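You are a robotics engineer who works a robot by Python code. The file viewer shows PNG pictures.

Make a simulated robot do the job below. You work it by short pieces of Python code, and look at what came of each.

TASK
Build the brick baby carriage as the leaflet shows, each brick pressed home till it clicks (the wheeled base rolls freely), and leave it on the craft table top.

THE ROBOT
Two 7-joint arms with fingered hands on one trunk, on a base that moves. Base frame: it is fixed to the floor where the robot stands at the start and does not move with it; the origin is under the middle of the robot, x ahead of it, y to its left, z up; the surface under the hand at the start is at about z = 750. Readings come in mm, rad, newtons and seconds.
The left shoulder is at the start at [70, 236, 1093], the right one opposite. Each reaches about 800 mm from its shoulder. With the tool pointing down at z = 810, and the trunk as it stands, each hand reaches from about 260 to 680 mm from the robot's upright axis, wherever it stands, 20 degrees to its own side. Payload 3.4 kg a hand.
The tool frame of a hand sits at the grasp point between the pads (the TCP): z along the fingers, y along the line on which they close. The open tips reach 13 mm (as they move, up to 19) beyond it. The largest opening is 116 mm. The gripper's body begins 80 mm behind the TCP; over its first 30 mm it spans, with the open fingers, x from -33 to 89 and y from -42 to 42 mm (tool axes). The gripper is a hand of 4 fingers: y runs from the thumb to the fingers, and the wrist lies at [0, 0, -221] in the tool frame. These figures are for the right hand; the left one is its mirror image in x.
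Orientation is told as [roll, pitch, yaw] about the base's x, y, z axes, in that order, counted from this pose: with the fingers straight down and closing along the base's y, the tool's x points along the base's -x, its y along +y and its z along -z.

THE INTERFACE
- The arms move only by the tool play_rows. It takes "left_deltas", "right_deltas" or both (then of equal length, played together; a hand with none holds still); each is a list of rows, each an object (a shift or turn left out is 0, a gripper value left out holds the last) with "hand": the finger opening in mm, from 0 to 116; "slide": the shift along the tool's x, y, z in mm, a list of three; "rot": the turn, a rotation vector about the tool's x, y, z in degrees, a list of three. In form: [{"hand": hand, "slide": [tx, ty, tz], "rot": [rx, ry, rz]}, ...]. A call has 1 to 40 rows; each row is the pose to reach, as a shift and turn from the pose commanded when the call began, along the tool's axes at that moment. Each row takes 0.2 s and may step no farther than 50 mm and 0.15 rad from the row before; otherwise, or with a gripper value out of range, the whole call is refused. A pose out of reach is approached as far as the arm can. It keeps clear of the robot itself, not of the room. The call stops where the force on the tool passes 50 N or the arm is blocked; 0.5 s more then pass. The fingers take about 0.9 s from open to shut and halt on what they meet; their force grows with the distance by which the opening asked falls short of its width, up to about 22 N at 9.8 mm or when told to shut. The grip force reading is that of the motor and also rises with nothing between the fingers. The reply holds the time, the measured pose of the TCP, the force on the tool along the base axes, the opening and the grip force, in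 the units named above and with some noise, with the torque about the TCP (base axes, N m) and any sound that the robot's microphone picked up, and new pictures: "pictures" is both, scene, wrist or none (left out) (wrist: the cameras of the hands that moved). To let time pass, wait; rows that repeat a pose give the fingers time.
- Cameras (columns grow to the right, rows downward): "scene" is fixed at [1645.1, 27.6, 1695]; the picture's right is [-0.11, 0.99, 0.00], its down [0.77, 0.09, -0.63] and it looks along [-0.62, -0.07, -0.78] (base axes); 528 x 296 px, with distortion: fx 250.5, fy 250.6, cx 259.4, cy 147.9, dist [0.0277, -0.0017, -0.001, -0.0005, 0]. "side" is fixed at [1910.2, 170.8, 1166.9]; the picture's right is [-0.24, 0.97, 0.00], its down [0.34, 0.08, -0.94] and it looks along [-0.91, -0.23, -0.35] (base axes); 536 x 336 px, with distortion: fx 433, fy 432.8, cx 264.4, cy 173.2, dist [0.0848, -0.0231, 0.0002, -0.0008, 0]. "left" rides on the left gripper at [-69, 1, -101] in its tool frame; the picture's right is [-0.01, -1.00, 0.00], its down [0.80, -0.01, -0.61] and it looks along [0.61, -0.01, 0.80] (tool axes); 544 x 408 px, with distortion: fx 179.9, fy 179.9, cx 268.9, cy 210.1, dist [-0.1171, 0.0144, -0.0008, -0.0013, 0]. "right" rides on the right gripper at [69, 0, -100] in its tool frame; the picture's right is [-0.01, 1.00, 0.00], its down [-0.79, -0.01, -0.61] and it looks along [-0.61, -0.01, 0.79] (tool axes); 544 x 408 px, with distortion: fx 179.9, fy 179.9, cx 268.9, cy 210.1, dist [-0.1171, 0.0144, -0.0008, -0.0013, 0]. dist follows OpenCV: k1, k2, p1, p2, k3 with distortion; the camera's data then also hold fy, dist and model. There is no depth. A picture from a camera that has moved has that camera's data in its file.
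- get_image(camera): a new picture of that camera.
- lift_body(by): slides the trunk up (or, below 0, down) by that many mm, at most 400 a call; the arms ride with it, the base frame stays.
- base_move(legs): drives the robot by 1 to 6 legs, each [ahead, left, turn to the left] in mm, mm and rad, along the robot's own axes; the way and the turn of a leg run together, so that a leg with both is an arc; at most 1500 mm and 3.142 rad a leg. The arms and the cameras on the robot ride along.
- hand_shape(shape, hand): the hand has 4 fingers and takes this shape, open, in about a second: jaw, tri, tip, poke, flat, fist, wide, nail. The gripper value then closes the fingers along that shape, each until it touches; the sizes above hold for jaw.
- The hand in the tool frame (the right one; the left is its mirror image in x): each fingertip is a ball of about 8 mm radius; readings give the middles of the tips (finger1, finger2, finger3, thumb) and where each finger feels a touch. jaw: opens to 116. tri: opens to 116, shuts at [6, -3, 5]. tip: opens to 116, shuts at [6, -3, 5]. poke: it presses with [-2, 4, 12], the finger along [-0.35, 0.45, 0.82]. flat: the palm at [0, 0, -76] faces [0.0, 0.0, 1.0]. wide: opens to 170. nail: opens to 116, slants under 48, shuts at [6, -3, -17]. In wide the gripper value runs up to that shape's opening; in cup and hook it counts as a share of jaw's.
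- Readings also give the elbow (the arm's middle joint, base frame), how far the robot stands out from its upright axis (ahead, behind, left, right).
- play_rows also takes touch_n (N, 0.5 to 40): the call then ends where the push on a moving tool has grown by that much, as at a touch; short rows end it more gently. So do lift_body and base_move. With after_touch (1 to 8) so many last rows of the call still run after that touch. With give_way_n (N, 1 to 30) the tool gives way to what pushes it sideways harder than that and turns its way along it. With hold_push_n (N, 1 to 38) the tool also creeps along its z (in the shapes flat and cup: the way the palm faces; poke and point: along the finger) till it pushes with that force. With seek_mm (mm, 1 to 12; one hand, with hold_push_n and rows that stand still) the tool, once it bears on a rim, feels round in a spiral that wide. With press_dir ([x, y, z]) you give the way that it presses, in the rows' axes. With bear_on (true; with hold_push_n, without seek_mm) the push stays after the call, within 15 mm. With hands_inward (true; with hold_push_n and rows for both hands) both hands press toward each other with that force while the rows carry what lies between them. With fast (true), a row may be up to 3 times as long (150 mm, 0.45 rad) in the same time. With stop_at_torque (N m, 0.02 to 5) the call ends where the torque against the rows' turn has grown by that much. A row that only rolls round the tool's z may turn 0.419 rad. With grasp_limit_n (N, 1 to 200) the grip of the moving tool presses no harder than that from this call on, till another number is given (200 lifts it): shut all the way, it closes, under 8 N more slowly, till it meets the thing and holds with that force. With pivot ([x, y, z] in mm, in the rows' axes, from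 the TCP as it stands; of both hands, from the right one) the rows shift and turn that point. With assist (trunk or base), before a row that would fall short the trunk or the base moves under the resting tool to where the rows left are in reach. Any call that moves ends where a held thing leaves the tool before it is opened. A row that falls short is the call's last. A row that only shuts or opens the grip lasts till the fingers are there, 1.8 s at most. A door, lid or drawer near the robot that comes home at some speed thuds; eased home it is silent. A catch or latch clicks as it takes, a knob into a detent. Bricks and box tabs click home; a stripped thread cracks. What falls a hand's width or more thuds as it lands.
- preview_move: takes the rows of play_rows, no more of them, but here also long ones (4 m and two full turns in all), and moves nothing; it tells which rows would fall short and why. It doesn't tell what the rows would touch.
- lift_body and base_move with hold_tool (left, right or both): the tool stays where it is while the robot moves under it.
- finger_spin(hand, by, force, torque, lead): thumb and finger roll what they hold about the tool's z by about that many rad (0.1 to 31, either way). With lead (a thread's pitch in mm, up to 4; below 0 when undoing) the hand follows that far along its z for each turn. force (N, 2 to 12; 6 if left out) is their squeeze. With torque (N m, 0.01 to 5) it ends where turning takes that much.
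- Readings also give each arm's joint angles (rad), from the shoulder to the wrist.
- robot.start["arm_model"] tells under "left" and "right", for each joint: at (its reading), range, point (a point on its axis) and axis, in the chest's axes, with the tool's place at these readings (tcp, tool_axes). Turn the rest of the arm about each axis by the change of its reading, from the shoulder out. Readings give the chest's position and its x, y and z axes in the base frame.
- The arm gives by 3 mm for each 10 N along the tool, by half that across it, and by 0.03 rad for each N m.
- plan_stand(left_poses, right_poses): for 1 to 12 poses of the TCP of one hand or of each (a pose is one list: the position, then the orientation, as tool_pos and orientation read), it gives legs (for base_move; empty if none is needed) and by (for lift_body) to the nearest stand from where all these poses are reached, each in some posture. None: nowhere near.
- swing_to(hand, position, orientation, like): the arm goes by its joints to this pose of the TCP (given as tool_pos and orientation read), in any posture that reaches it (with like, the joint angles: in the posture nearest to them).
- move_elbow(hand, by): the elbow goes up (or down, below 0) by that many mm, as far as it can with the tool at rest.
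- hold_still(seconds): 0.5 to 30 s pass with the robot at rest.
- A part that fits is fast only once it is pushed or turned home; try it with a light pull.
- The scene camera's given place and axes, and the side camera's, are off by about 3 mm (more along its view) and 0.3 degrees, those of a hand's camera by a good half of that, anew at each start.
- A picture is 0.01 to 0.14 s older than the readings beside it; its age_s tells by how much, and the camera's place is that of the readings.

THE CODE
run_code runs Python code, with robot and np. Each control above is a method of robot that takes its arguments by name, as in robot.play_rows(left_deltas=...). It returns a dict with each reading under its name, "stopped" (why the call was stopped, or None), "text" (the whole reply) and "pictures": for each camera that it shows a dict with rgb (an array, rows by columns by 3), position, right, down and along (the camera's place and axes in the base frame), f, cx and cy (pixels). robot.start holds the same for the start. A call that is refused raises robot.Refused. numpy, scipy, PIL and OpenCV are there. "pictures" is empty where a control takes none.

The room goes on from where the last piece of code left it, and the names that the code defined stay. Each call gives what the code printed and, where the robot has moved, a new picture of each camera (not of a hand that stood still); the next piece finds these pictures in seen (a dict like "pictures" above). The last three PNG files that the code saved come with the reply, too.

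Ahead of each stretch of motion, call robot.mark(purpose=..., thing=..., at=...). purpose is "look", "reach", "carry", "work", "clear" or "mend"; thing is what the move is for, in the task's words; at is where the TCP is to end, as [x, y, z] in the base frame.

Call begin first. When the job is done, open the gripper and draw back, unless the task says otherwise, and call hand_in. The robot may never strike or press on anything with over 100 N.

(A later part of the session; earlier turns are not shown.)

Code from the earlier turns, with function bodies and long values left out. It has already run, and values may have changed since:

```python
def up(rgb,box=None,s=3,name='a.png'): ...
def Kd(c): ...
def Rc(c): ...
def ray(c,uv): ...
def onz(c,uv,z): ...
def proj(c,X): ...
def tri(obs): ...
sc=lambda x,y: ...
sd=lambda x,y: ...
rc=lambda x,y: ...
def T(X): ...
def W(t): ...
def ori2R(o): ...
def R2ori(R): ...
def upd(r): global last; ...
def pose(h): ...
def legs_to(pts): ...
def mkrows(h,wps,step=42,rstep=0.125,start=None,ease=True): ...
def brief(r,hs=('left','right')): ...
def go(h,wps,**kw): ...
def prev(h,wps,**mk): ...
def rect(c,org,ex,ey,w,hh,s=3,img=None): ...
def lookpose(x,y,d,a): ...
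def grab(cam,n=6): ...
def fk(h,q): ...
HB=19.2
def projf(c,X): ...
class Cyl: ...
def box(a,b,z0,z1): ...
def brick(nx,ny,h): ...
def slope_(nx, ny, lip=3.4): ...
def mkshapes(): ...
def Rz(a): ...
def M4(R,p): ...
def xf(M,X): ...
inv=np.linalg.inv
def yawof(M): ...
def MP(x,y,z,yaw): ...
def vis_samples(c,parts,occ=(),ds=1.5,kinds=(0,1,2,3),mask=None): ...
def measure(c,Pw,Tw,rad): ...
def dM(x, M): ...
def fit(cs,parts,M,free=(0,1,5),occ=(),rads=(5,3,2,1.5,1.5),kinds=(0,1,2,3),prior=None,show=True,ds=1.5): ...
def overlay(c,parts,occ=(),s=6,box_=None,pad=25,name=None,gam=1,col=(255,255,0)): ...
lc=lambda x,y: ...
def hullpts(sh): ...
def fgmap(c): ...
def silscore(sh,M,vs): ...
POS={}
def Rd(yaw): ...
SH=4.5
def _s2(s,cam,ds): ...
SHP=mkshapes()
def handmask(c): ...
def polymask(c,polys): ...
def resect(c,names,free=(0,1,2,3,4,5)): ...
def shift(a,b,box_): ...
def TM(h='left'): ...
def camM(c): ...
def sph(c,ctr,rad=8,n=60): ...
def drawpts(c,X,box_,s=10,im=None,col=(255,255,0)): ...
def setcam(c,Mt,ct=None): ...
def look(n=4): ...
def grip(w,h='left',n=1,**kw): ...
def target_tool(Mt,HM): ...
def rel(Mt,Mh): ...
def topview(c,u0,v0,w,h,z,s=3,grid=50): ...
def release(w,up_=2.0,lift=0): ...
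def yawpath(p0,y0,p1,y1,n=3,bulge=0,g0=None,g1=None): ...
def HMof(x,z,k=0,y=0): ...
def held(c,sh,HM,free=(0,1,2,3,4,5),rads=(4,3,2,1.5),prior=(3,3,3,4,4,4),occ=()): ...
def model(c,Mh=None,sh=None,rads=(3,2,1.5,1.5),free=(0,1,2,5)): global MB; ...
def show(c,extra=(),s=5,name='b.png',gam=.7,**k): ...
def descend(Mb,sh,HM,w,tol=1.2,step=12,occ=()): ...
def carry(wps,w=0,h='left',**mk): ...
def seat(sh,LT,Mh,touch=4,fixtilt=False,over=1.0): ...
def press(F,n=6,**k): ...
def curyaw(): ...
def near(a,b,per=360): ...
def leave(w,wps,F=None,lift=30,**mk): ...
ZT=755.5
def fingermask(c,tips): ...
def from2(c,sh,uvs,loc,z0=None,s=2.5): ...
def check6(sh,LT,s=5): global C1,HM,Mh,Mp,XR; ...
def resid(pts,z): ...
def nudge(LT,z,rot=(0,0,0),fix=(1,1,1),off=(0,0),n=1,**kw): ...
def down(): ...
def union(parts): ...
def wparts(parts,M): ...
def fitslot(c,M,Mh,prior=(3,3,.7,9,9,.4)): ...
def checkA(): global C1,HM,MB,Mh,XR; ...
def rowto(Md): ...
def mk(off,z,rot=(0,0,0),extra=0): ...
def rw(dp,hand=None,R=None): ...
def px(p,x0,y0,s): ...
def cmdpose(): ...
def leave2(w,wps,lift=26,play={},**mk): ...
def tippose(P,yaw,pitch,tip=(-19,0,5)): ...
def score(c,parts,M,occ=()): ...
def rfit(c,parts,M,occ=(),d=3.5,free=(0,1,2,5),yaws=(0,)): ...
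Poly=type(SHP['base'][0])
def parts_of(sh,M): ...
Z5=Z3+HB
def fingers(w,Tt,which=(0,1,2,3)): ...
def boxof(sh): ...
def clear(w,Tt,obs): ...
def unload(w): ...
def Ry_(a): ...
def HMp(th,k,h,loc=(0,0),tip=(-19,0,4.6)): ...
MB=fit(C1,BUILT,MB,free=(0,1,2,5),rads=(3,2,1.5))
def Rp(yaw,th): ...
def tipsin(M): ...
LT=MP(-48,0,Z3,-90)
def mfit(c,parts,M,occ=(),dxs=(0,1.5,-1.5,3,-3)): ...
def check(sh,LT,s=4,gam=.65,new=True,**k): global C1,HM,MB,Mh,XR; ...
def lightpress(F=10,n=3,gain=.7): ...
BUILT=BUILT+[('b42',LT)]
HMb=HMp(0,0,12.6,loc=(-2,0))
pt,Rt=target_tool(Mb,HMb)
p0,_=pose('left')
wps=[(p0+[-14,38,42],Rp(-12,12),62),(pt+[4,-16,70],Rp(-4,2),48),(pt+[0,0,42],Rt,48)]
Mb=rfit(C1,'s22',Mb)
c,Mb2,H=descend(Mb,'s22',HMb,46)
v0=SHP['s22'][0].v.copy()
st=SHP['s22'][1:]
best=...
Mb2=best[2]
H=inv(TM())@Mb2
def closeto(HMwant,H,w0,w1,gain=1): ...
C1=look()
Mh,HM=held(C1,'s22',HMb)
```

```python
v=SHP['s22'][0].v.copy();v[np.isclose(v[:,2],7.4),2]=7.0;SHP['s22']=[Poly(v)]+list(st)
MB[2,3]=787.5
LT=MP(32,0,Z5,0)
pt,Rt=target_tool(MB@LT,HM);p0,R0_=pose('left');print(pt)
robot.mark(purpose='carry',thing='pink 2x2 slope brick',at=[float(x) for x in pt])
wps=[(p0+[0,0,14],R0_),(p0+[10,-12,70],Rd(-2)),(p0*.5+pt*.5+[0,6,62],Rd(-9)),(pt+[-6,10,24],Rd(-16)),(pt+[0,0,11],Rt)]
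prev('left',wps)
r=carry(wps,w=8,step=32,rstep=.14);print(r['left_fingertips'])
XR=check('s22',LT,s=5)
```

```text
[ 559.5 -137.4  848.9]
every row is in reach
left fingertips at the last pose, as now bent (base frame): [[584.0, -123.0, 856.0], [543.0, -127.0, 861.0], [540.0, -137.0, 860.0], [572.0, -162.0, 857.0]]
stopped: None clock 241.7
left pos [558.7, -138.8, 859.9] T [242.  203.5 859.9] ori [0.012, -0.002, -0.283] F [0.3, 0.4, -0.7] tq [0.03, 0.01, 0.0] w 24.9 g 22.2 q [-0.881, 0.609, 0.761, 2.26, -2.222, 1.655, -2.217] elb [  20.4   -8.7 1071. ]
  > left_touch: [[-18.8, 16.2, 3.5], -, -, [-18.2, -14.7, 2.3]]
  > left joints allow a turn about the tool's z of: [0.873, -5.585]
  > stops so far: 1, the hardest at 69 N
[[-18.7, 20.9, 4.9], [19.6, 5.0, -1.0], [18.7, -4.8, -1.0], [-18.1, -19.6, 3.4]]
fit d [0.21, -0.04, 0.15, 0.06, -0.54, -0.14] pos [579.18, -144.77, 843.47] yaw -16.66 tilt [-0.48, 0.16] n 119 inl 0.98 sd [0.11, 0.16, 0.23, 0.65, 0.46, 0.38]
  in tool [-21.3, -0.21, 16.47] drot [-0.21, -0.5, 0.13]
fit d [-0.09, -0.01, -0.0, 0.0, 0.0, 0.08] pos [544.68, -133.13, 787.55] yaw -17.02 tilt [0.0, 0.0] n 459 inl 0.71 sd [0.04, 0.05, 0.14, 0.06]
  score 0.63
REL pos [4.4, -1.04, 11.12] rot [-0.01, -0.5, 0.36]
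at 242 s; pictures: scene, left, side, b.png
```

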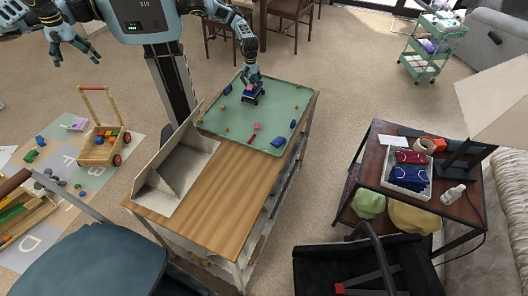

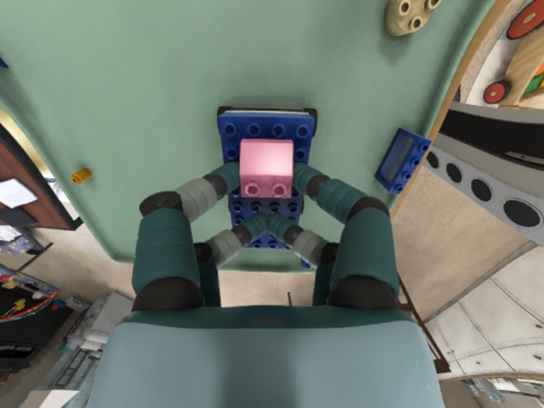

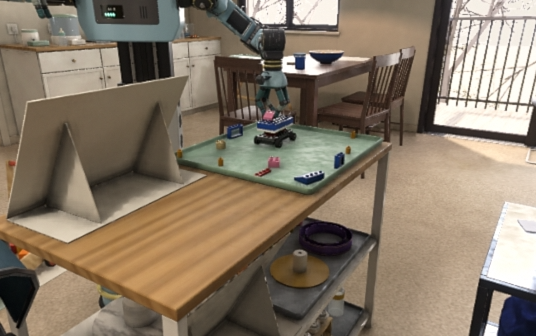

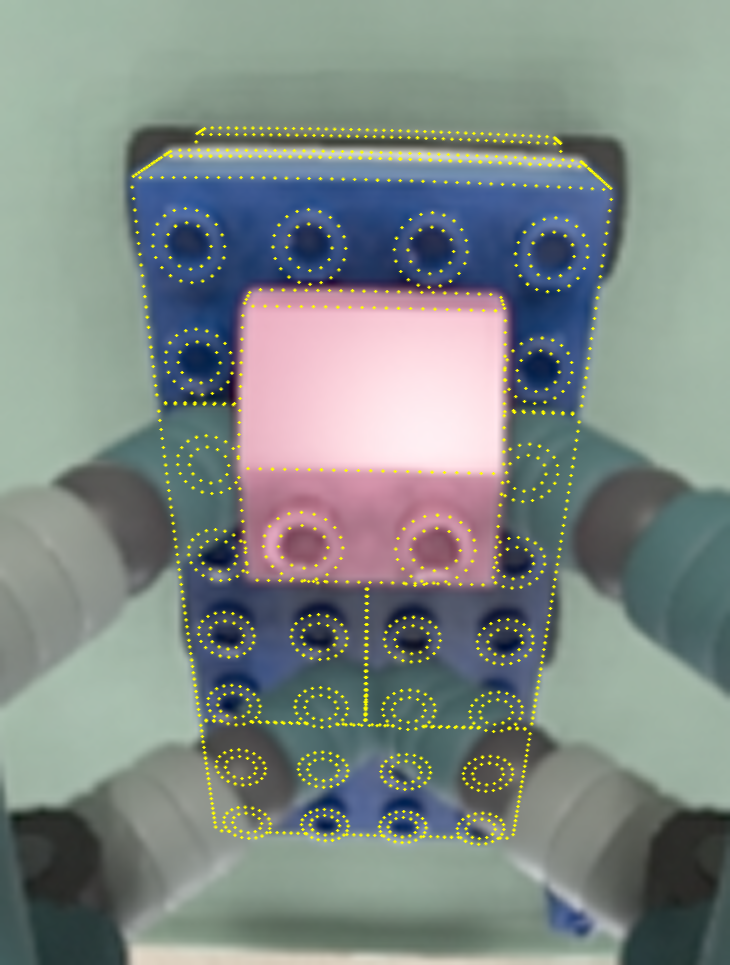

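```python
nudge(LT,5.8,fix=(0,0,.8),off=(.5,-.15),n=2)
XR=check('s22',LT,s=5)
```

```text
nudge [3.9 1.  5.3] [-0.  -0.   0.3]
stopped: None clock 242.5
left pos [556.0, -136.7, 854.9] T [238.8 204.6 854.9] ori [0.012, -0.008, -0.282] F [-0.4, 0.5, 0.4] tq [0.0, 0.02, 0.02] w 24.9 g 21.8 q [-0.892, 0.599, 0.761, 2.246, -2.227, 1.634, -2.236] elb [  22.8  -12.2 1072.8]
  > left_touch: [[-18.9, 16.3, 4.5], -, -, [-16.5, -14.8, 3.0]]
  > left joints allow a turn about the tool's z of: [0.873, -5.76]
  > stops so far: 1, the hardest at 69 N
fit d [0.03, 0.03, 0.13, 0.13, 0.19, -0.09] pos [576.61, -142.65, 838.73] yaw -16.69 tilt [-0.62, 0.12] n 119 inl 0.99 sd [0.1, 0.15, 0.23, 0.64, 0.45, 0.36]
  in tool [-21.32, -0.17, 16.34] drot [-0.07, 0.21, 0.09]
fit d [0.07, -0.01, 0.07, 0.0, 0.0, 0.0] pos [545.49, -133.35, 787.77] yaw -16.98 tilt [0.0, 0.0] n 464 inl 0.66 sd [0.03, 0.05, 0.13, 0.06]
  score 0.58
REL pos [0.48, 0.2, 6.16] rot [0.06, -0.63, 0.29]
at 243 s; pictures: scene, left, side, b.png
```

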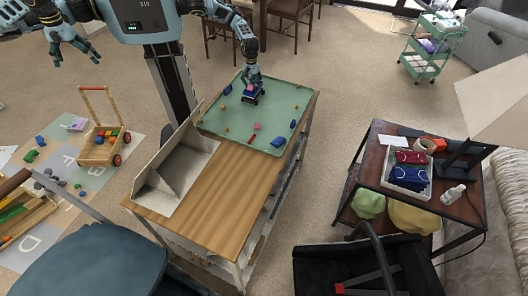

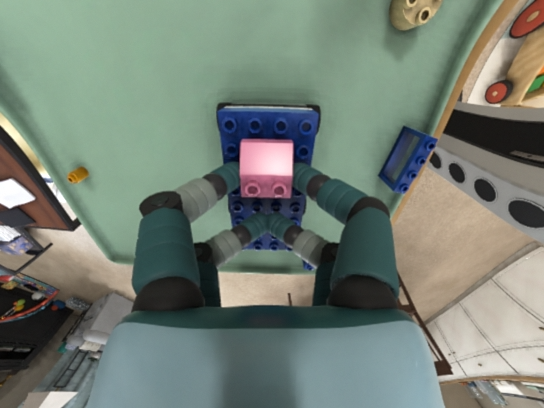

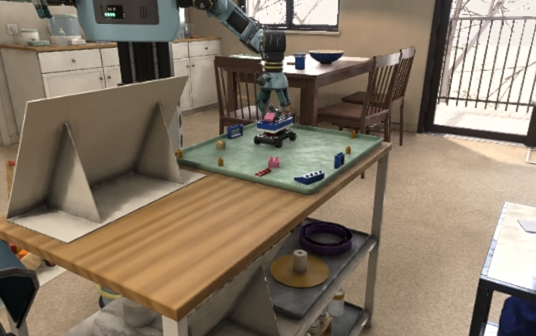

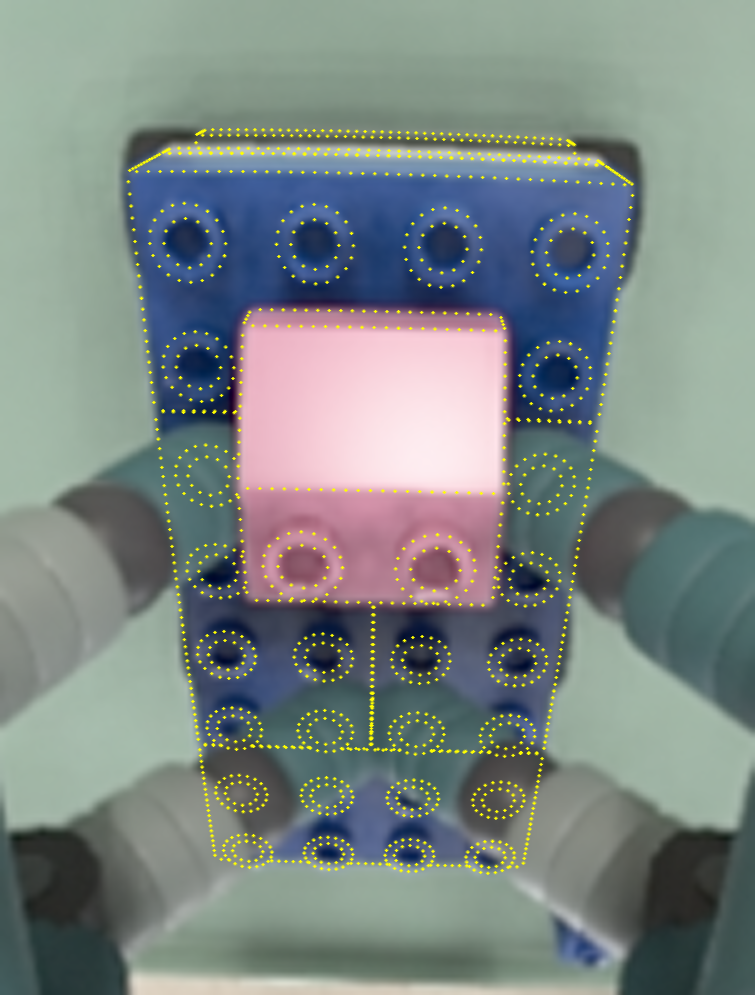

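```python
robot.mark(purpose='work',thing='press pink 2x2 slope brick home',at=[556,-136.7,848])
ok=lightpress(8,3,.6)
XR=check('s22',LT,s=5)
if not ok and XR[2,3]<4.0 and np.abs(XR[:2,3]).max()<.8:
    ok=press(22,5,press_dir=down());print(ok)
    XR=check('s22',LT,s=5)
```

```text
stopped: None clock 243.5
left pos [556.9, -136.7, 850.5] T [239.7 204.9 850.5] ori [0.014, -0.01, -0.282] F [-0.9, -0.9, 7.1] tq [-0.02, -0.16, -0.07] w 25.0 g 21.8 q [-0.89, 0.599, 0.75, 2.238, -2.232, 1.62, -2.239] elb [  14.3  -10.8 1069. ]
  > left_mean force: [0.09, -0.06, 3.9]
  > left_touch: [[-18.5, 16.0, 4.2], -, -, [-18.2, -15.2, 3.4]]
  > right_mean force: [-0.52, -0.01, -0.28]
  > left joints allow a turn about the tool's z of: [0.873, -5.76]
  > stops so far: 1, the hardest at 69 N
fit d [0.11, -0.08, 0.7, -0.36, -0.82, -0.19] pos [577.66, -142.7, 835.07] yaw -16.87 tilt [-1.59, 0.41] n 119 inl 0.94 sd [0.11, 0.16, 0.23, 0.67, 0.47, 0.37]
  in tool [-21.46, -0.21, 15.64] drot [0.11, -0.89, 0.17]
fit d [-0.02, 0.02, -0.05, 0.0, 0.0, 0.01] pos [546.89, -133.44, 787.0] yaw -16.95 tilt [0.0, 0.0] n 467 inl 0.63 sd [0.03, 0.05, 0.12, 0.06]
  score 0.58
REL pos [0.14, 0.11, 3.28] rot [0.07, -1.64, 0.08]
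stopped: None clock 245.2
left pos [557.4, -137.6, 850.4] T [240.4 204.2 850.4] ori [0.019, -0.018, -0.29] F [-0.2, 1.1, 22.6] tq [-0.08, -0.37, 0.08] w 25.7 g 21.9 q [-0.894, 0.597, 0.745, 2.232, -2.238, 1.6, -2.248] elb [  19.   -11.6 1067.2]
  > left_mean force: [0.41, 0.88, 17.66]
  > left_touch: [[-18.2, 18.2, 6.0], -, -, [-17.8, -15.2, 5.8]]
  > right_mean force: [-0.06, 0.19, -0.1]
  > left joints allow a turn about the tool's z of: [0.873, -5.76]
  > stops so far: 1, the hardest at 69 N
[[-18.7, 20.9, 4.9], [19.6, 5.0, -1.0], [18.7, -4.8, -1.0], [-18.1, -19.6, 3.4]]
False
fit d [0.79, 0.09, 0.55, -1.46, -3.21, 0.45] pos [579.04, -143.64, 835.7] yaw -16.86 tilt [-5.31, 1.7] n 114 inl 0.95 sd [0.11, 0.16, 0.23, 0.7, 0.47, 0.37]
  in tool [-22.2, 0.11, 15.11] drot [0.47, -3.48, -0.52]
fit d [0.02, -0.02, 0.03, 0.0, 0.0, 0.02] pos [548.4, -134.36, 788.63] yaw -17.08 tilt [0.0, 0.0] n 464 inl 0.63 sd [0.03, 0.05, 0.11, 0.06]
  score 0.55
REL pos [0.01, 0.13, 2.27] rot [-0.08, -5.59, 0.22]
at 245 s; pictures: scene, left, side, b.png
```

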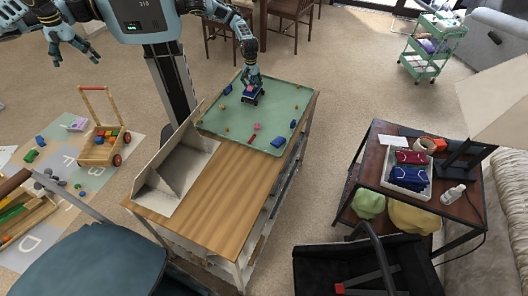

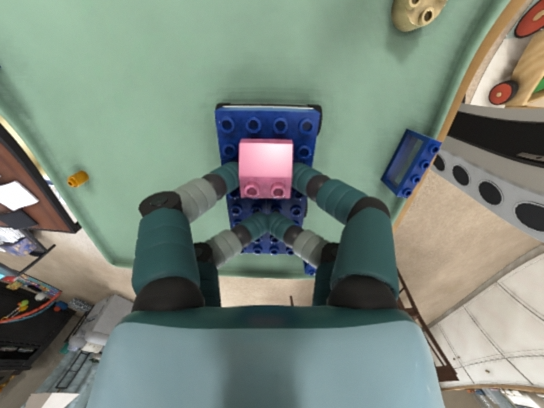

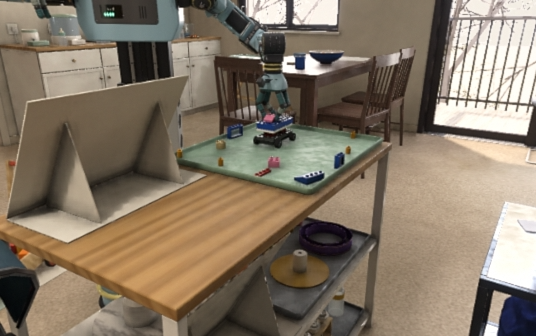

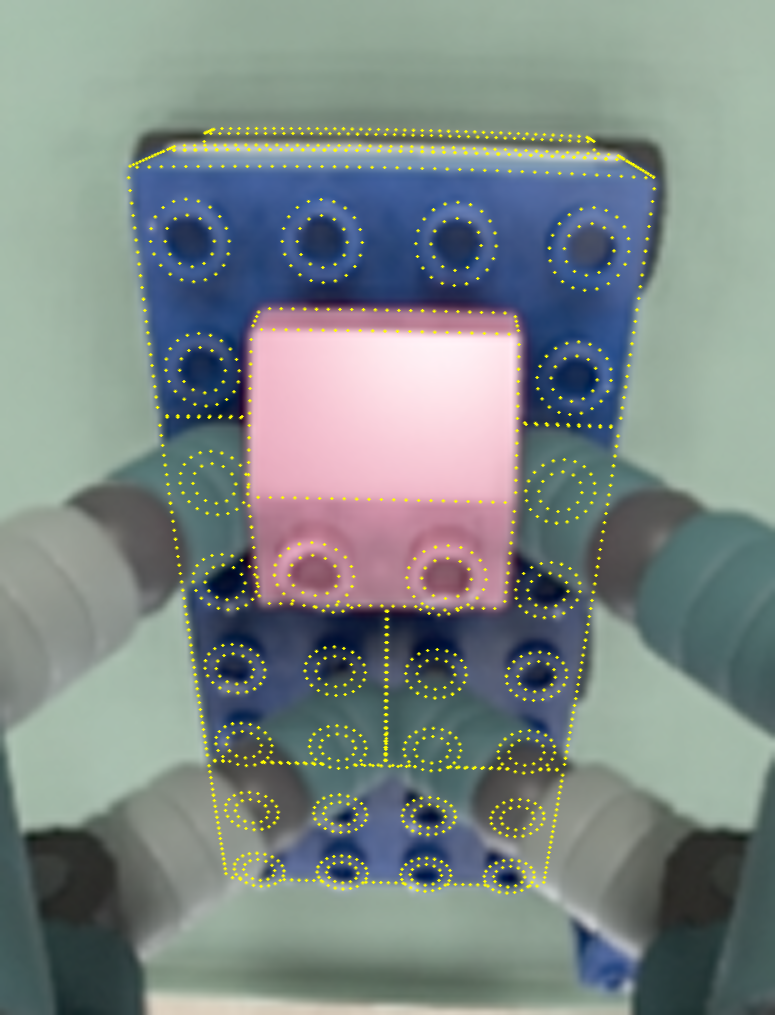

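```python
Mseat=MB@LT;yw=yawof(MB)
P=xf(Mseat,np.array([0.5,0,HB+2+SH+8.5+1.5]));pt,Rt=tippose(P,yw,0);print(pt,pose('left')[0])
robot.mark(purpose='work',thing='press pink 2x2 slope brick home from above',at=[float(x) for x in pt-[0,0,5]])
r=leave2(42,[(pt+[0,0,4],Rt,20),(pt+[0,0,3.5],Rt,3),(pt+[0,0,2],Rt,3),(pt,Rt,3)],lift=23,step=9)
C1=look();MB=mfit(C1,BUILT+[('s22',LT@M4(Ry_(-5),[0,0,2]))],MB)
print(r['left_fingertips'],tipsin(MB@LT))
overlay(C1,wparts(BUILT+[('s22',LT@M4(Ry_(-5),[0,0,2]))],MB),s=5,name='b.png',gam=.7)
```

```text
[ 561.3 -138.3  874.1] [ 557.4 -137.6  850.4]
stopped: None clock 247.2
left pos [559.2, -137.1, 873.3] T [242.  205.3 873.3] ori [-0.006, 0.016, -0.297] F [0.2, -0.6, -0.5] tq [0.01, 0.01, -0.01] w 10.5 g 0.1 q [-0.883, 0.649, 0.792, 2.265, -2.173, 1.702, -2.21] elb [  16.     2.  1073.4]
  > left joints allow a turn about the tool's z of: [0.873, -5.411]
  > stops so far: 1, the hardest at 69 N
fit d [-0.08, 0.07, -0.11, 0.0, 0.0, -0.07] pos [546.64, -133.18, 787.48] yaw -17.02 tilt [0.0, 0.0] n 604 inl 0.70 sd [0.04, 0.05, 0.12, 0.06]
  score 0.59
[[-19.3, 13.6, 4.5], [19.3, 14.1, 5.7], [19.4, -11.8, 5.3], [-17.9, -13.6, 5.4]] [[  0.4  13.5  36.1]
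 [-38.2  14.   35.5]
 [-38.3 -11.9  36.1]
 [ -1.  -13.7  35.4]]
at 247 s; pictures: scene, left, side, b.png
```

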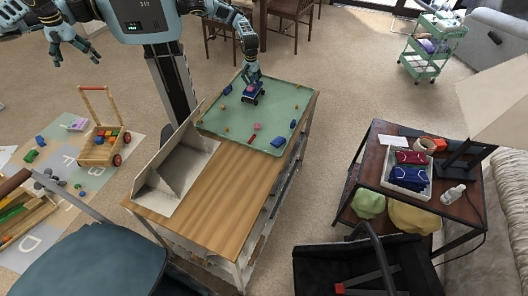

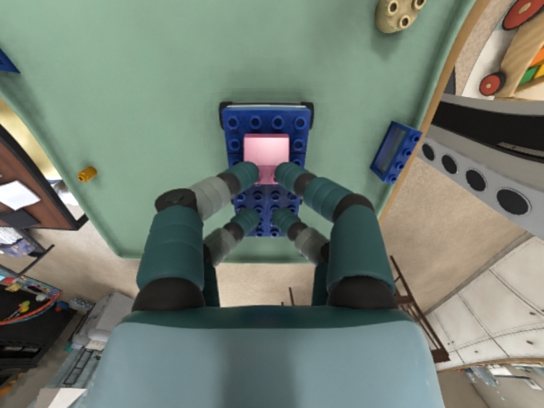

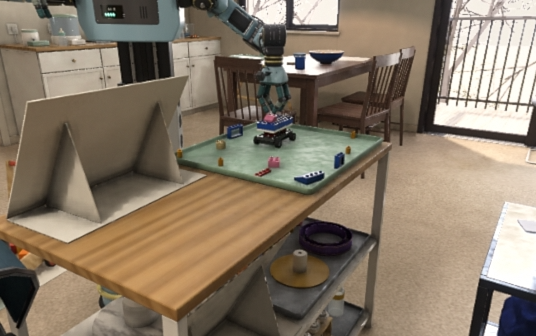

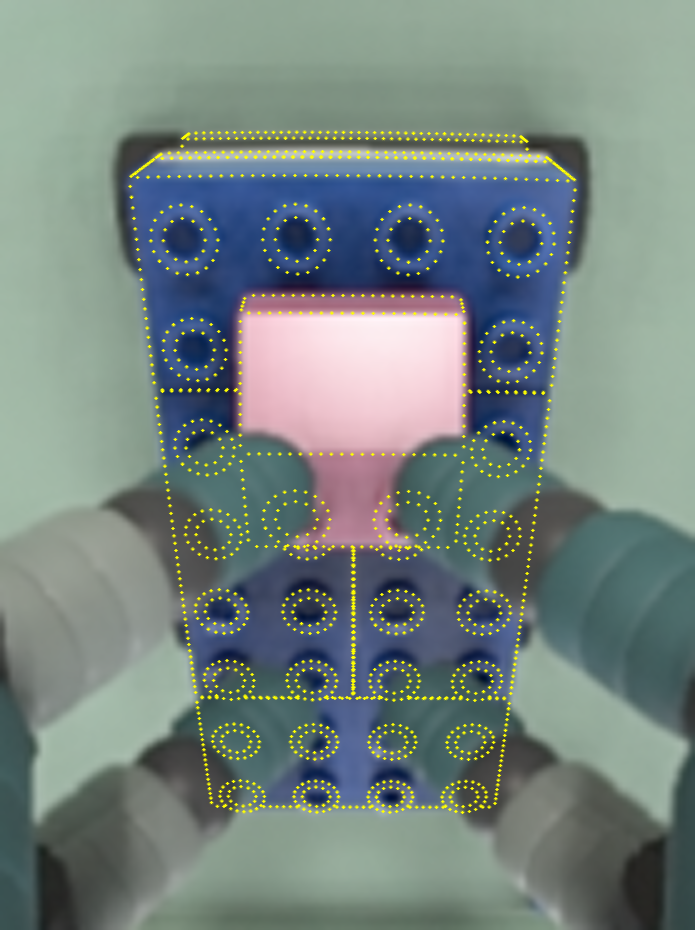

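```python
r=upd(robot.play_rows(left_deltas=[{'hand':4,'slide':[-1.5,0,.5]},{'hand':4,'slide':[-1.5,0,2.0]}]));brief(r,('left',));print(r['left_fingertips'])
ok=press(30,7,press_dir=down());print(ok)
C1=look();MB=mfit(C1,BUILT,MB,occ=[('s22',MB@LT)]);Mh=fit(C1,'s22',MB@LT,free=(0,1,2,3,4,5),rads=(2,1.5),prior=(1,1,3,3,5,1));rel(MB@LT,Mh);print(tipsin(MB@LT))
overlay(C1,wparts(BUILT,MB)+[('s22',Mh)],s=5,name='b.png',gam=.7)
```

```text
stopped: None clock 248.1
left pos [561.9, -136.6, 872.5] T [244.4 206.6 872.5] ori [-0.006, 0.016, -0.297] F [-0.1, 1.1, 0.2] tq [0.0, 0.0, 0.02] w 3.7 g 0.1 q [-0.881, 0.653, 0.785, 2.264, -2.176, 1.698, -2.204] elb [  18.7   -1.6 1077.7]
  > left joints allow a turn about the tool's z of: [0.873, -5.411]
  > stops so far: 1, the hardest at 69 N
[[-18.8, 9.3, 5.2], [18.7, 10.6, 4.2], [19.1, -9.8, 4.7], [-18.4, -10.3, 5.4]]
stopped: None clock 250.1
left pos [561.4, -140.4, 865.1] T [245.1 202.8 865.1] ori [-0.002, -0.001, -0.3] F [-0.4, 0.1, 28.8] tq [-0.21, -0.4, 0.02] w 4.4 g 0.1 q [-0.883, 0.646, 0.764, 2.246, -2.187, 1.658, -2.217] elb [  20.5    0.1 1074.4]
  > left_mean force: [0.17, 0.21, 20.7]
  > left_touch: [[-14.5, 8.0, 13.1], -, -, [-15.2, -9.2, 13.1]]
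  > right_mean force: [-0.24, 0.23, -0.22]
  > left joints allow a turn about the tool's z of: [0.873, -5.585]
  > heard: click
  > stops so far: 1, the hardest at 69 N
[[-19.1, 8.0, 4.2], [18.7, 10.6, 4.2], [19.1, -9.8, 4.7], [-18.5, -8.8, 4.3]]
True
fit d [-0.06, -0.06, 0.08, 0.0, 0.0, 0.11] pos [546.67, -133.86, 787.67] yaw -17.00 tilt [0.0, 0.0] n 457 inl 0.69 sd [0.04, 0.06, 0.14, 0.07]
  score 0.58
fit d [0.47, -0.2, 0.61, 0.13, -1.03, -0.04] pos [577.74, -143.41, 833.07] yaw -17.04 tilt [-1.03, -0.13] n 76 inl 0.95 sd [0.16, 0.18, 0.43, 0.84, 0.82, 0.34]
REL pos [0.5, -0.05, 0.61] rot [0.43, -0.94, -0.04]
[[  3.1   6.   28.4]
 [-34.7   8.7  28.4]
 [-35.1 -11.7  27.9]
 [  2.5 -10.8  28.4]]
at 250 s; pictures: scene, right, left, side, b.png
```

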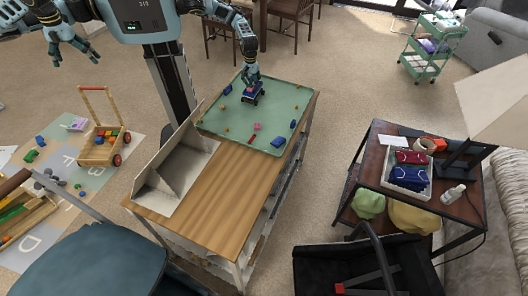

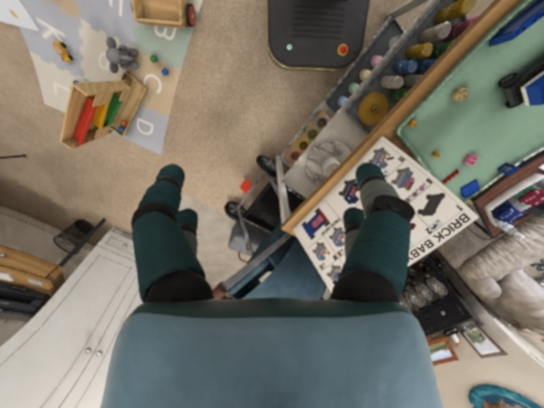

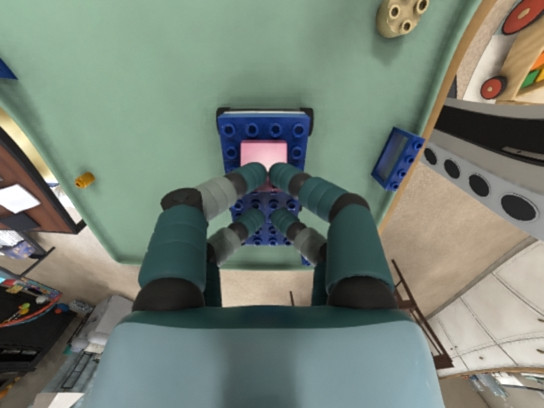

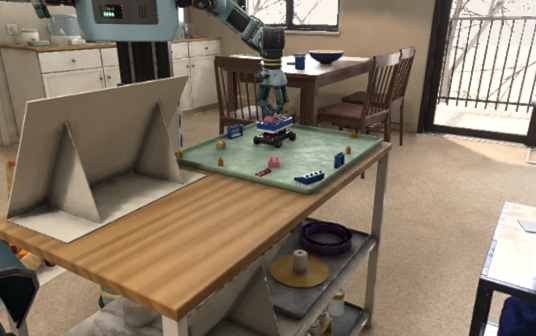

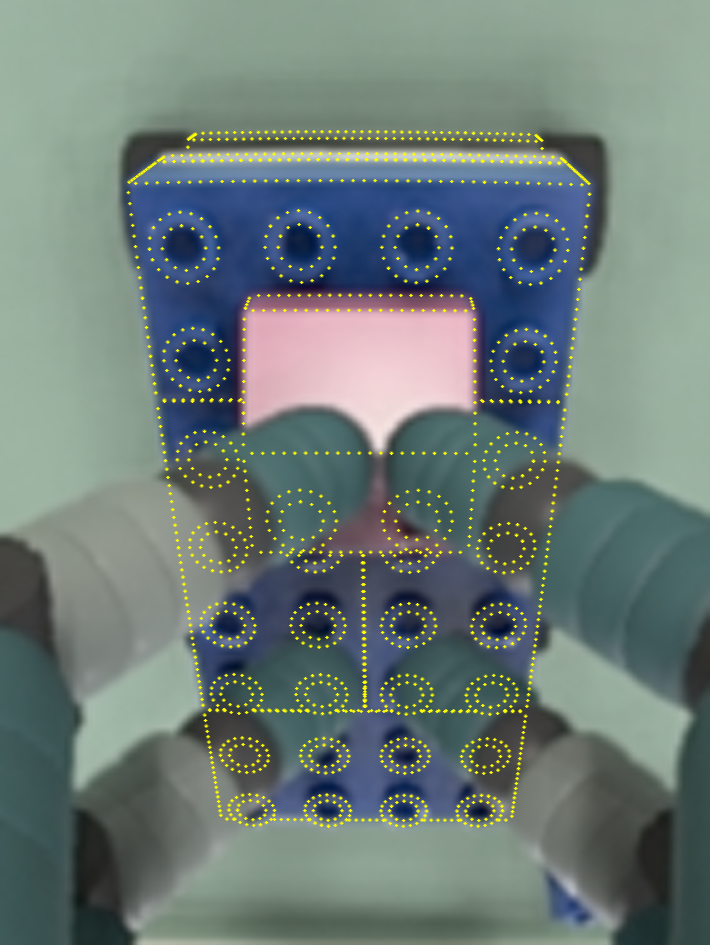

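```python
BUILT=BUILT+[('s22',LT)]
Mb=POS['pink']@MP(0,0,0,-90);Mb[2,3]=ZT
HMb=HMp(0,0,13.6);pt,Rt=target_tool(Mb,HMb);p0,_=pose('left');print(pt)
robot.mark(purpose='reach',thing='pink 2x2 brick',at=[float(x) for x in pt])
wps=[(p0+[50,14,22],Rd(-11),24),(p0*.3+pt*.7+[0,0,62],Rd(2),46),(pt+[0,0,40],Rt,46)]
prev('left',wps+[(pt,Rt)])
r=leave2(9,wps,lift=16,step=36,rstep=.12)
C1=look();Mb=rfit(C1,'b22',Mb)
overlay(C1,[('b22',Mb)],s=6,name='b.png',gam=.9)
```

```text
[757.8 -86.7 773.7]
every row is in reach
left fingertips at the last pose, as now bent (base frame): [[773.0, -72.0, 755.0], [736.0, -76.0, 756.0], [739.0, -95.0, 755.0], [776.0, -89.0, 755.0]]
stopped: None clock 252.8
left pos [755.6, -84.7, 812.3] T [412.  316.7 812.3] ori [0.004, 0.014, 0.15] F [0.5, 0.3, 0.2] tq [0.05, 0.01, 0.0] w 44.8 g 0.1 q [0.141, 0.876, -0.133, 1.529, -2.264, 1.593, -1.658] elb [ 167.6  137.4 1051.7]
  > left joints allow a turn about the tool's z of: [1.396, -5.061]
  > stops so far: 1, the hardest at 69 N
fit d [-0.34, -0.07, -1.23, 0.0, 0.0, 0.05] pos [776.17, -84.8, 754.27] yaw 8.80 tilt [0.0, 0.0] n 143 inl 0.94 sd [0.11, 0.05, 0.35, 0.25]
score 0.79
at 253 s; pictures: scene, right, left, side, b.png
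```

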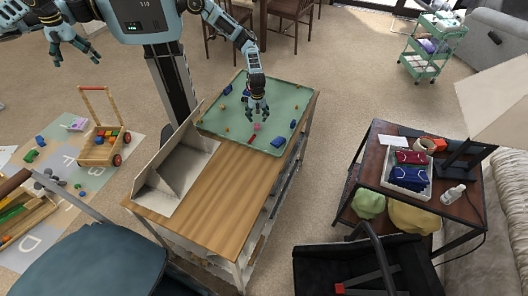

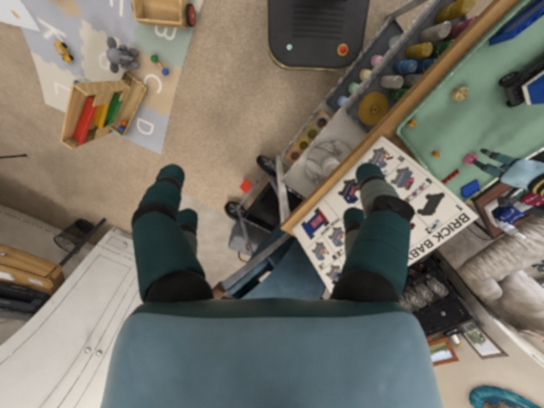

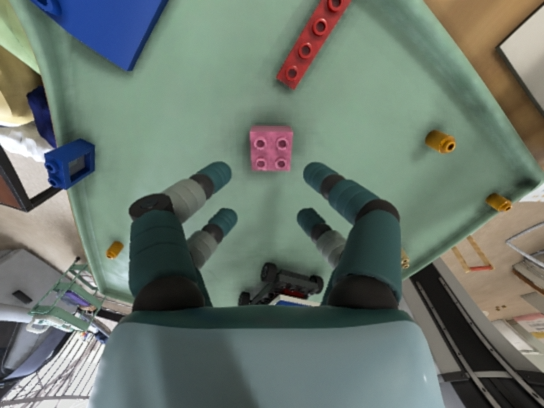

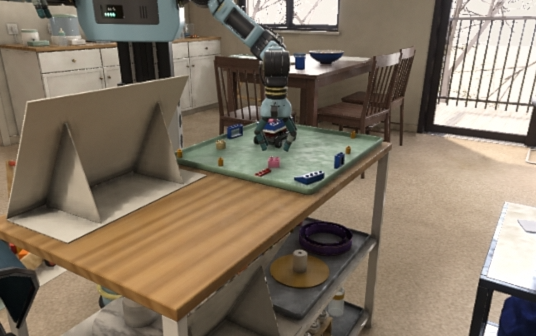

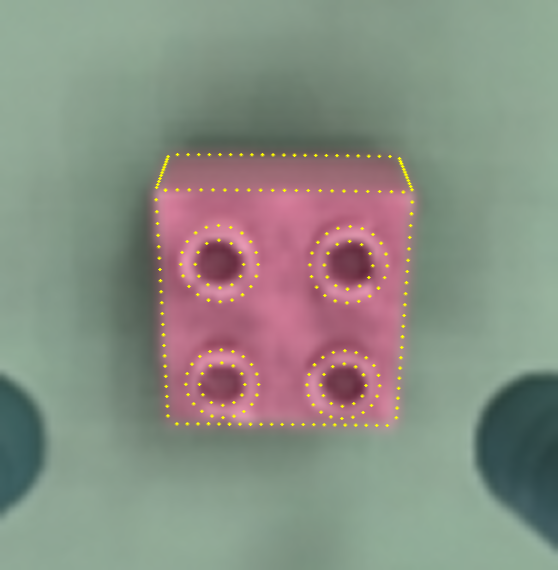

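```python
HMb=HMp(0,0,13.0,tip=(-18.5,0,4.6));Mb[2,3]=755.0
c,Mb2,H=descend(Mb,'b22',HMb,44)
print(tipsin(Mb2))
if np.abs(H[:3,3]-HMb[:3,3]).max()<3.5:
    r=closeto(HMb,H,40,16,gain=.8)
    C1=look();Mh,HM=held(C1,'b22',HMb);print(tipsin(Mh))
    overlay(C1,[('b22',Mh)],s=6,name='b.png',gam=.9,pad=40)
```

```text
stopped: None clock 254.2
left pos [759.7, -87.9, 772.7] T [416.9 314.9 772.7] ori [0.001, 0.001, 0.158] F [0.6, 0.5, -0.6] tq [-0.01, 0.02, -0.01] w 43.0 g 0.0 q [0.145, 0.813, -0.171, 1.435, -2.318, 1.496, -1.686] elb [ 177.4  127.3 1036.9]
  > left joints allow a turn about the tool's z of: [1.396, -5.061]
  > stops so far: 1, the hardest at 69 N
fit d [0.19, -0.49, 0.0, 0.0, 0.0, -0.25] pos [776.36, -85.29, 755.0] yaw 8.55 tilt [0.0, 0.0] n 141 inl 0.82 sd [0.05, 0.05, 0.23]
fit d [0.33, 0.03, 0.89, 0.0, 0.0, 0.02] pos [776.69, -85.26, 755.89] yaw 8.57 tilt [0.0, 0.0] n 140 inl 0.93 sd [0.09, 0.04, 0.18, 0.21]
  before closing: in tool [-17.21, -0.09, 16.79] want [-18.5   0.   17.6]
[[  2.3  30.1  12.1]
 [-36.6  29.9  12.3]
 [-36.  -30.3  11.6]
 [  0.8 -30.7  12.1]]
stopped: None clock 255.4
left pos [757.6, -86.8, 773.6] T [414.6 315.3 773.6] ori [0.001, -0.001, 0.158] F [0.0, -0.7, -0.2] tq [0.01, -0.03, -0.01] w 25.3 g 21.8 q [0.138, 0.817, -0.168, 1.44, -2.314, 1.494, -1.686] elb [ 175.9  130.4 1035.5]
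  > left_mean force: [-0.08, 0.34, -0.03]
  > left_touch: [[-19.3, 16.0, 4.1], -, -, [-19.3, -15.7, 2.8]]
  > right_mean force: [0.13, 0.15, 0.09]
  > left joints allow a turn about the tool's z of: [1.396, -5.061]
  > stops so far: 1, the hardest at 69 N
[[-18.9, 20.7, 3.9], [19.0, 6.8, -0.8], [19.6, -4.9, -1.3], [-17.7, -20.5, 3.4]]
fit d [-0.14, -0.7, 1.77, -1.26, 0.11, -0.28] pos [775.74, -84.57, 757.79] yaw 8.77 tilt [0.07, 1.2] n 112 inl 0.92 sd [0.11, 0.14, 0.21, 0.48, 0.29, 0.27]
  in tool [-18.25, -0.66, 15.82] drot [1.23, 0.31, 0.28]
[[  0.5  21.1  12.4]
 [-37.4   6.9  16.6]
 [-37.9  -4.8  16.8]
 [ -0.5 -20.1  12. ]]
at 255 s; pictures: scene, left, side, b.png
```

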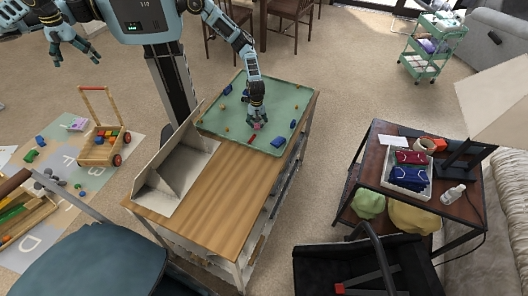

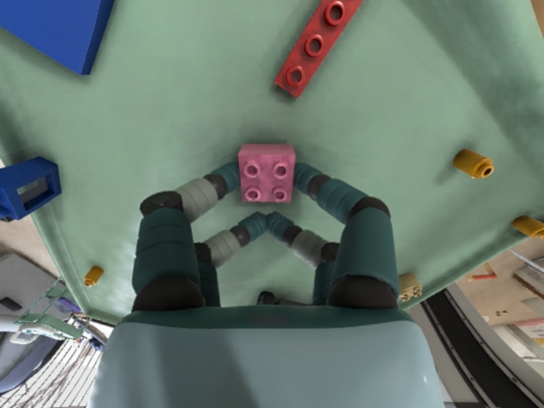

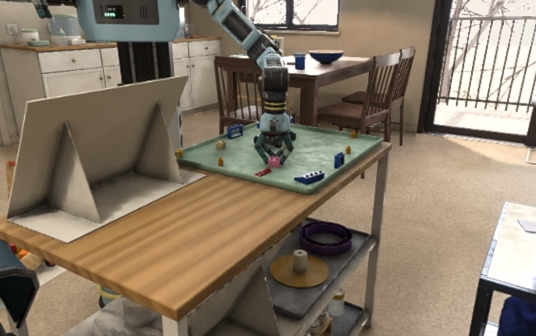

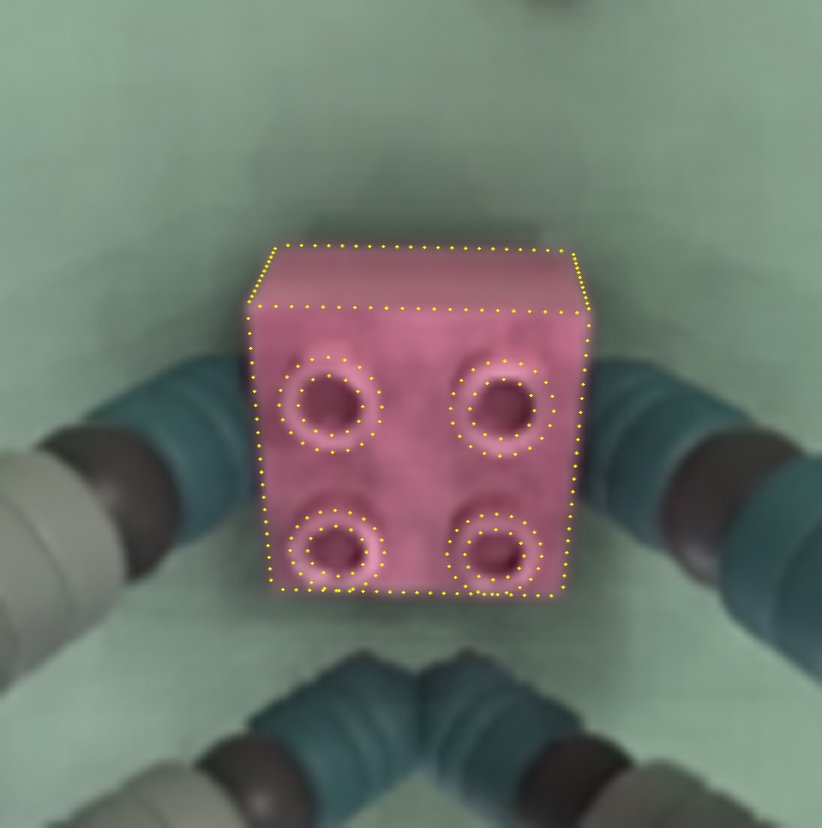

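```python
MB[2,3]=787.5
LT=MP(0,0,Z5,0)
pt,Rt=target_tool(MB@MP(-4,0,0,0)@LT,HM);p0,R0_=pose('left');print(pt)
robot.mark(purpose='carry',thing='pink 2x2 brick',at=[float(x) for x in pt])
wps=[(p0+[0,0,14],R0_),(p0+[-25,0,70],Rd(6)),(p0*.45+pt*.55+[0,6,82],Rd(-6)),(pt+[12,8,42],Rd(-15)),(pt+[-1,0,30],Rt),(pt+[0,0,11],Rt)]
prev('left',wps)
r=carry(wps,w=8,step=32,rstep=.14);print(r['left_fingertips'])
XR=check('b22',LT,s=5)
```

```text
[ 525.4 -127.1  848. ]
every row is in reach
left fingertips at the last pose, as now bent (base frame): [[550.0, -111.0, 854.0], [509.0, -114.0, 859.0], [506.0, -125.0, 859.0], [537.0, -151.0, 855.0]]
stopped: None clock 258.4
left pos [525.4, -125.3, 858.4] T [206.2 205.9 858.4] ori [0.017, -0.005, -0.294] F [0.5, -0.2, 0.4] tq [-0.02, 0.0, 0.02] w 25.2 g 21.9 q [-0.922, 0.497, 0.857, 2.25, -2.234, 1.651, -2.377] elb [  14.1  -39.7 1068. ]
  > left_touch: [[-18.9, 15.8, 3.6], -, -, [-19.2, -16.3, 2.9]]
  > left joints allow a turn about the tool's z of: [0.698, -5.76]
  > stops so far: 1, the hardest at 69 N
[[-18.9, 20.7, 3.9], [19.0, 6.8, -0.8], [19.6, -4.9, -1.3], [-18.6, -20.5, 3.1]]
fit d [0.64, -0.11, 0.62, 0.12, -0.41, -0.05] pos [543.47, -131.1, 843.28] yaw -17.18 tilt [-0.32, 0.12] n 120 inl 0.79 sd [0.17, 0.15, 0.23, 0.45, 0.37, 0.27]
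  in tool [-18.9, -0.58, 15.21] drot [-0.23, -0.36, 0.05]
fit d [-0.01, 0.01, -0.04, 0.0, 0.0, 0.01] pos [546.88, -132.32, 788.01] yaw -17.03 tilt [0.0, 0.0] n 415 inl 0.86 sd [0.02, 0.03, 0.09, 0.04]
  score 0.75
REL pos [-3.62, 0.17, 10.47] rot [-0.02, -0.34, -0.15]
at 258 s; pictures: scene, left, side, b.png
```

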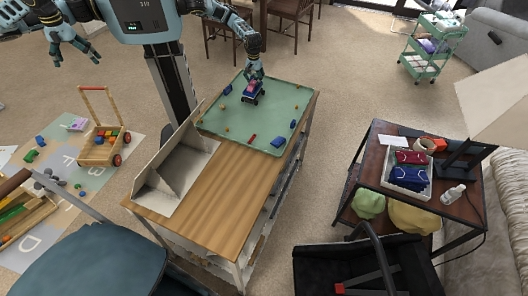

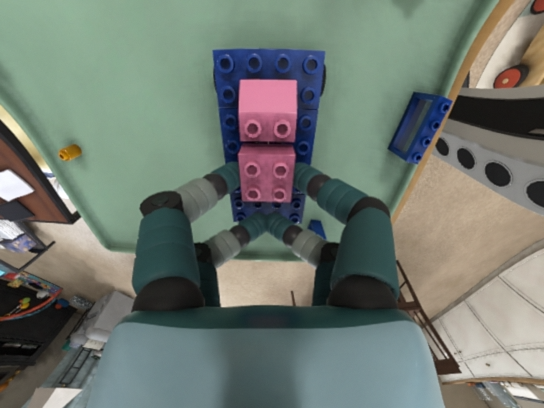

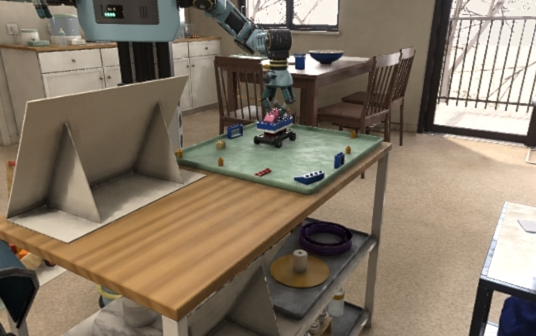

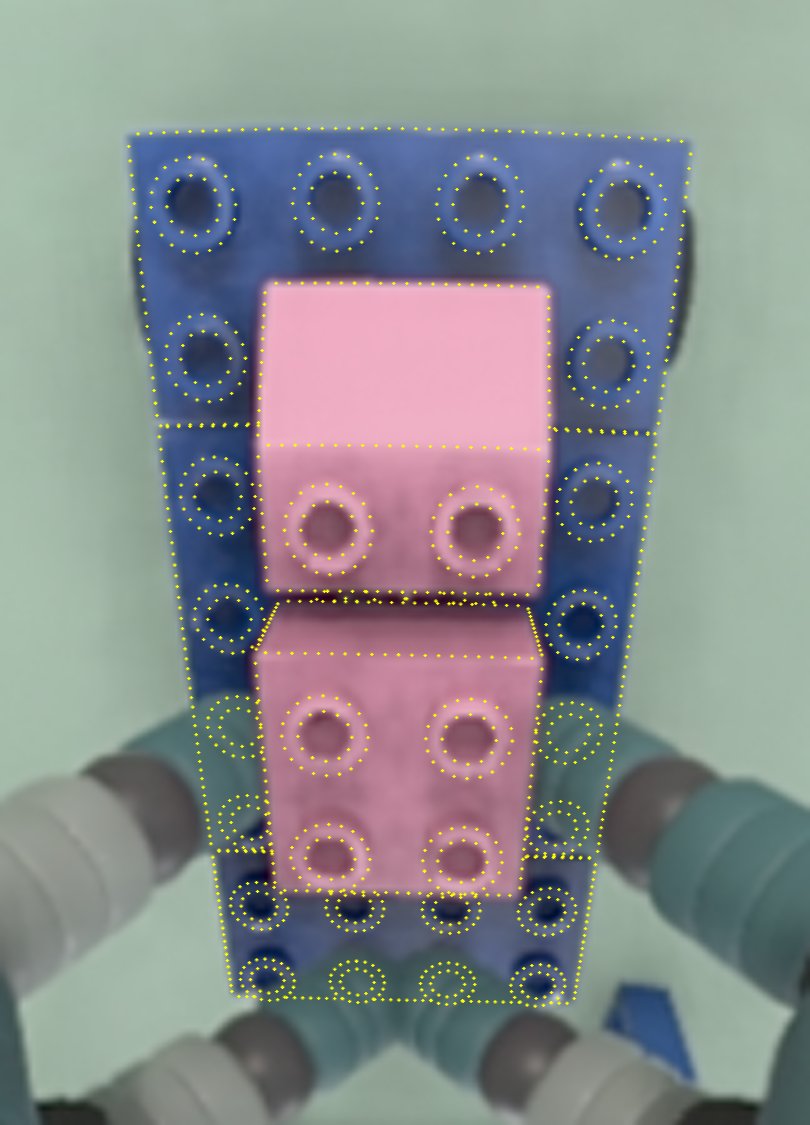

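```python
nudge(LT,5.6,fix=(0,0,.8),off=(-.5,0),n=2)
XR=check('b22',LT,s=5)
if np.abs(XR[:2,3]).max()<.65:
    robot.mark(purpose='work',thing='press pink 2x2 brick home',at=[528,-126.3,847])
    ok=lightpress(8,3,.6)
    XR=check('b22',LT,s=5)
```

```text
nudge [-3.1 -0.3  4.9] [-0.   0.  -0.1]
stopped: None clock 259.2
left pos [527.1, -128.2, 853.5] T [208.7 203.6 853.5] ori [0.019, -0.002, -0.296] F [0.0, 0.0, 0.1] tq [-0.03, 0.0, -0.01] w 25.2 g 22.1 q [-0.916, 0.501, 0.836, 2.241, -2.244, 1.639, -2.37] elb [  19.2  -36.2 1065.6]
  > left_touch: [[-18.9, 16.1, 4.3], -, -, [-18.7, -15.9, 4.4]]
  > left joints allow a turn about the tool's z of: [0.698, -5.76]
  > stops so far: 1, the hardest at 69 N
fit d [-0.39, -0.11, -0.34, -0.01, 0.26, 0.02] pos [544.73, -134.11, 837.98] yaw -17.27 tilt [0.07, -0.04] n 112 inl 0.80 sd [0.2, 0.19, 0.26, 0.57, 0.38, 0.27]
  in tool [-18.56, -0.8, 15.54] drot [0.08, 0.25, -0.02]
fit d [-0.01, 0.01, -0.02, 0.0, 0.0, 0.01] pos [545.96, -134.37, 787.86] yaw -17.13 tilt [0.0, 0.0] n 425 inl 0.84 sd [0.03, 0.03, 0.09, 0.04]
  score 0.70
REL pos [-1.25, -0.11, 5.33] rot [0.01, 0.08, -0.14]
at 259 s; pictures: scene, left, side, b.png
```

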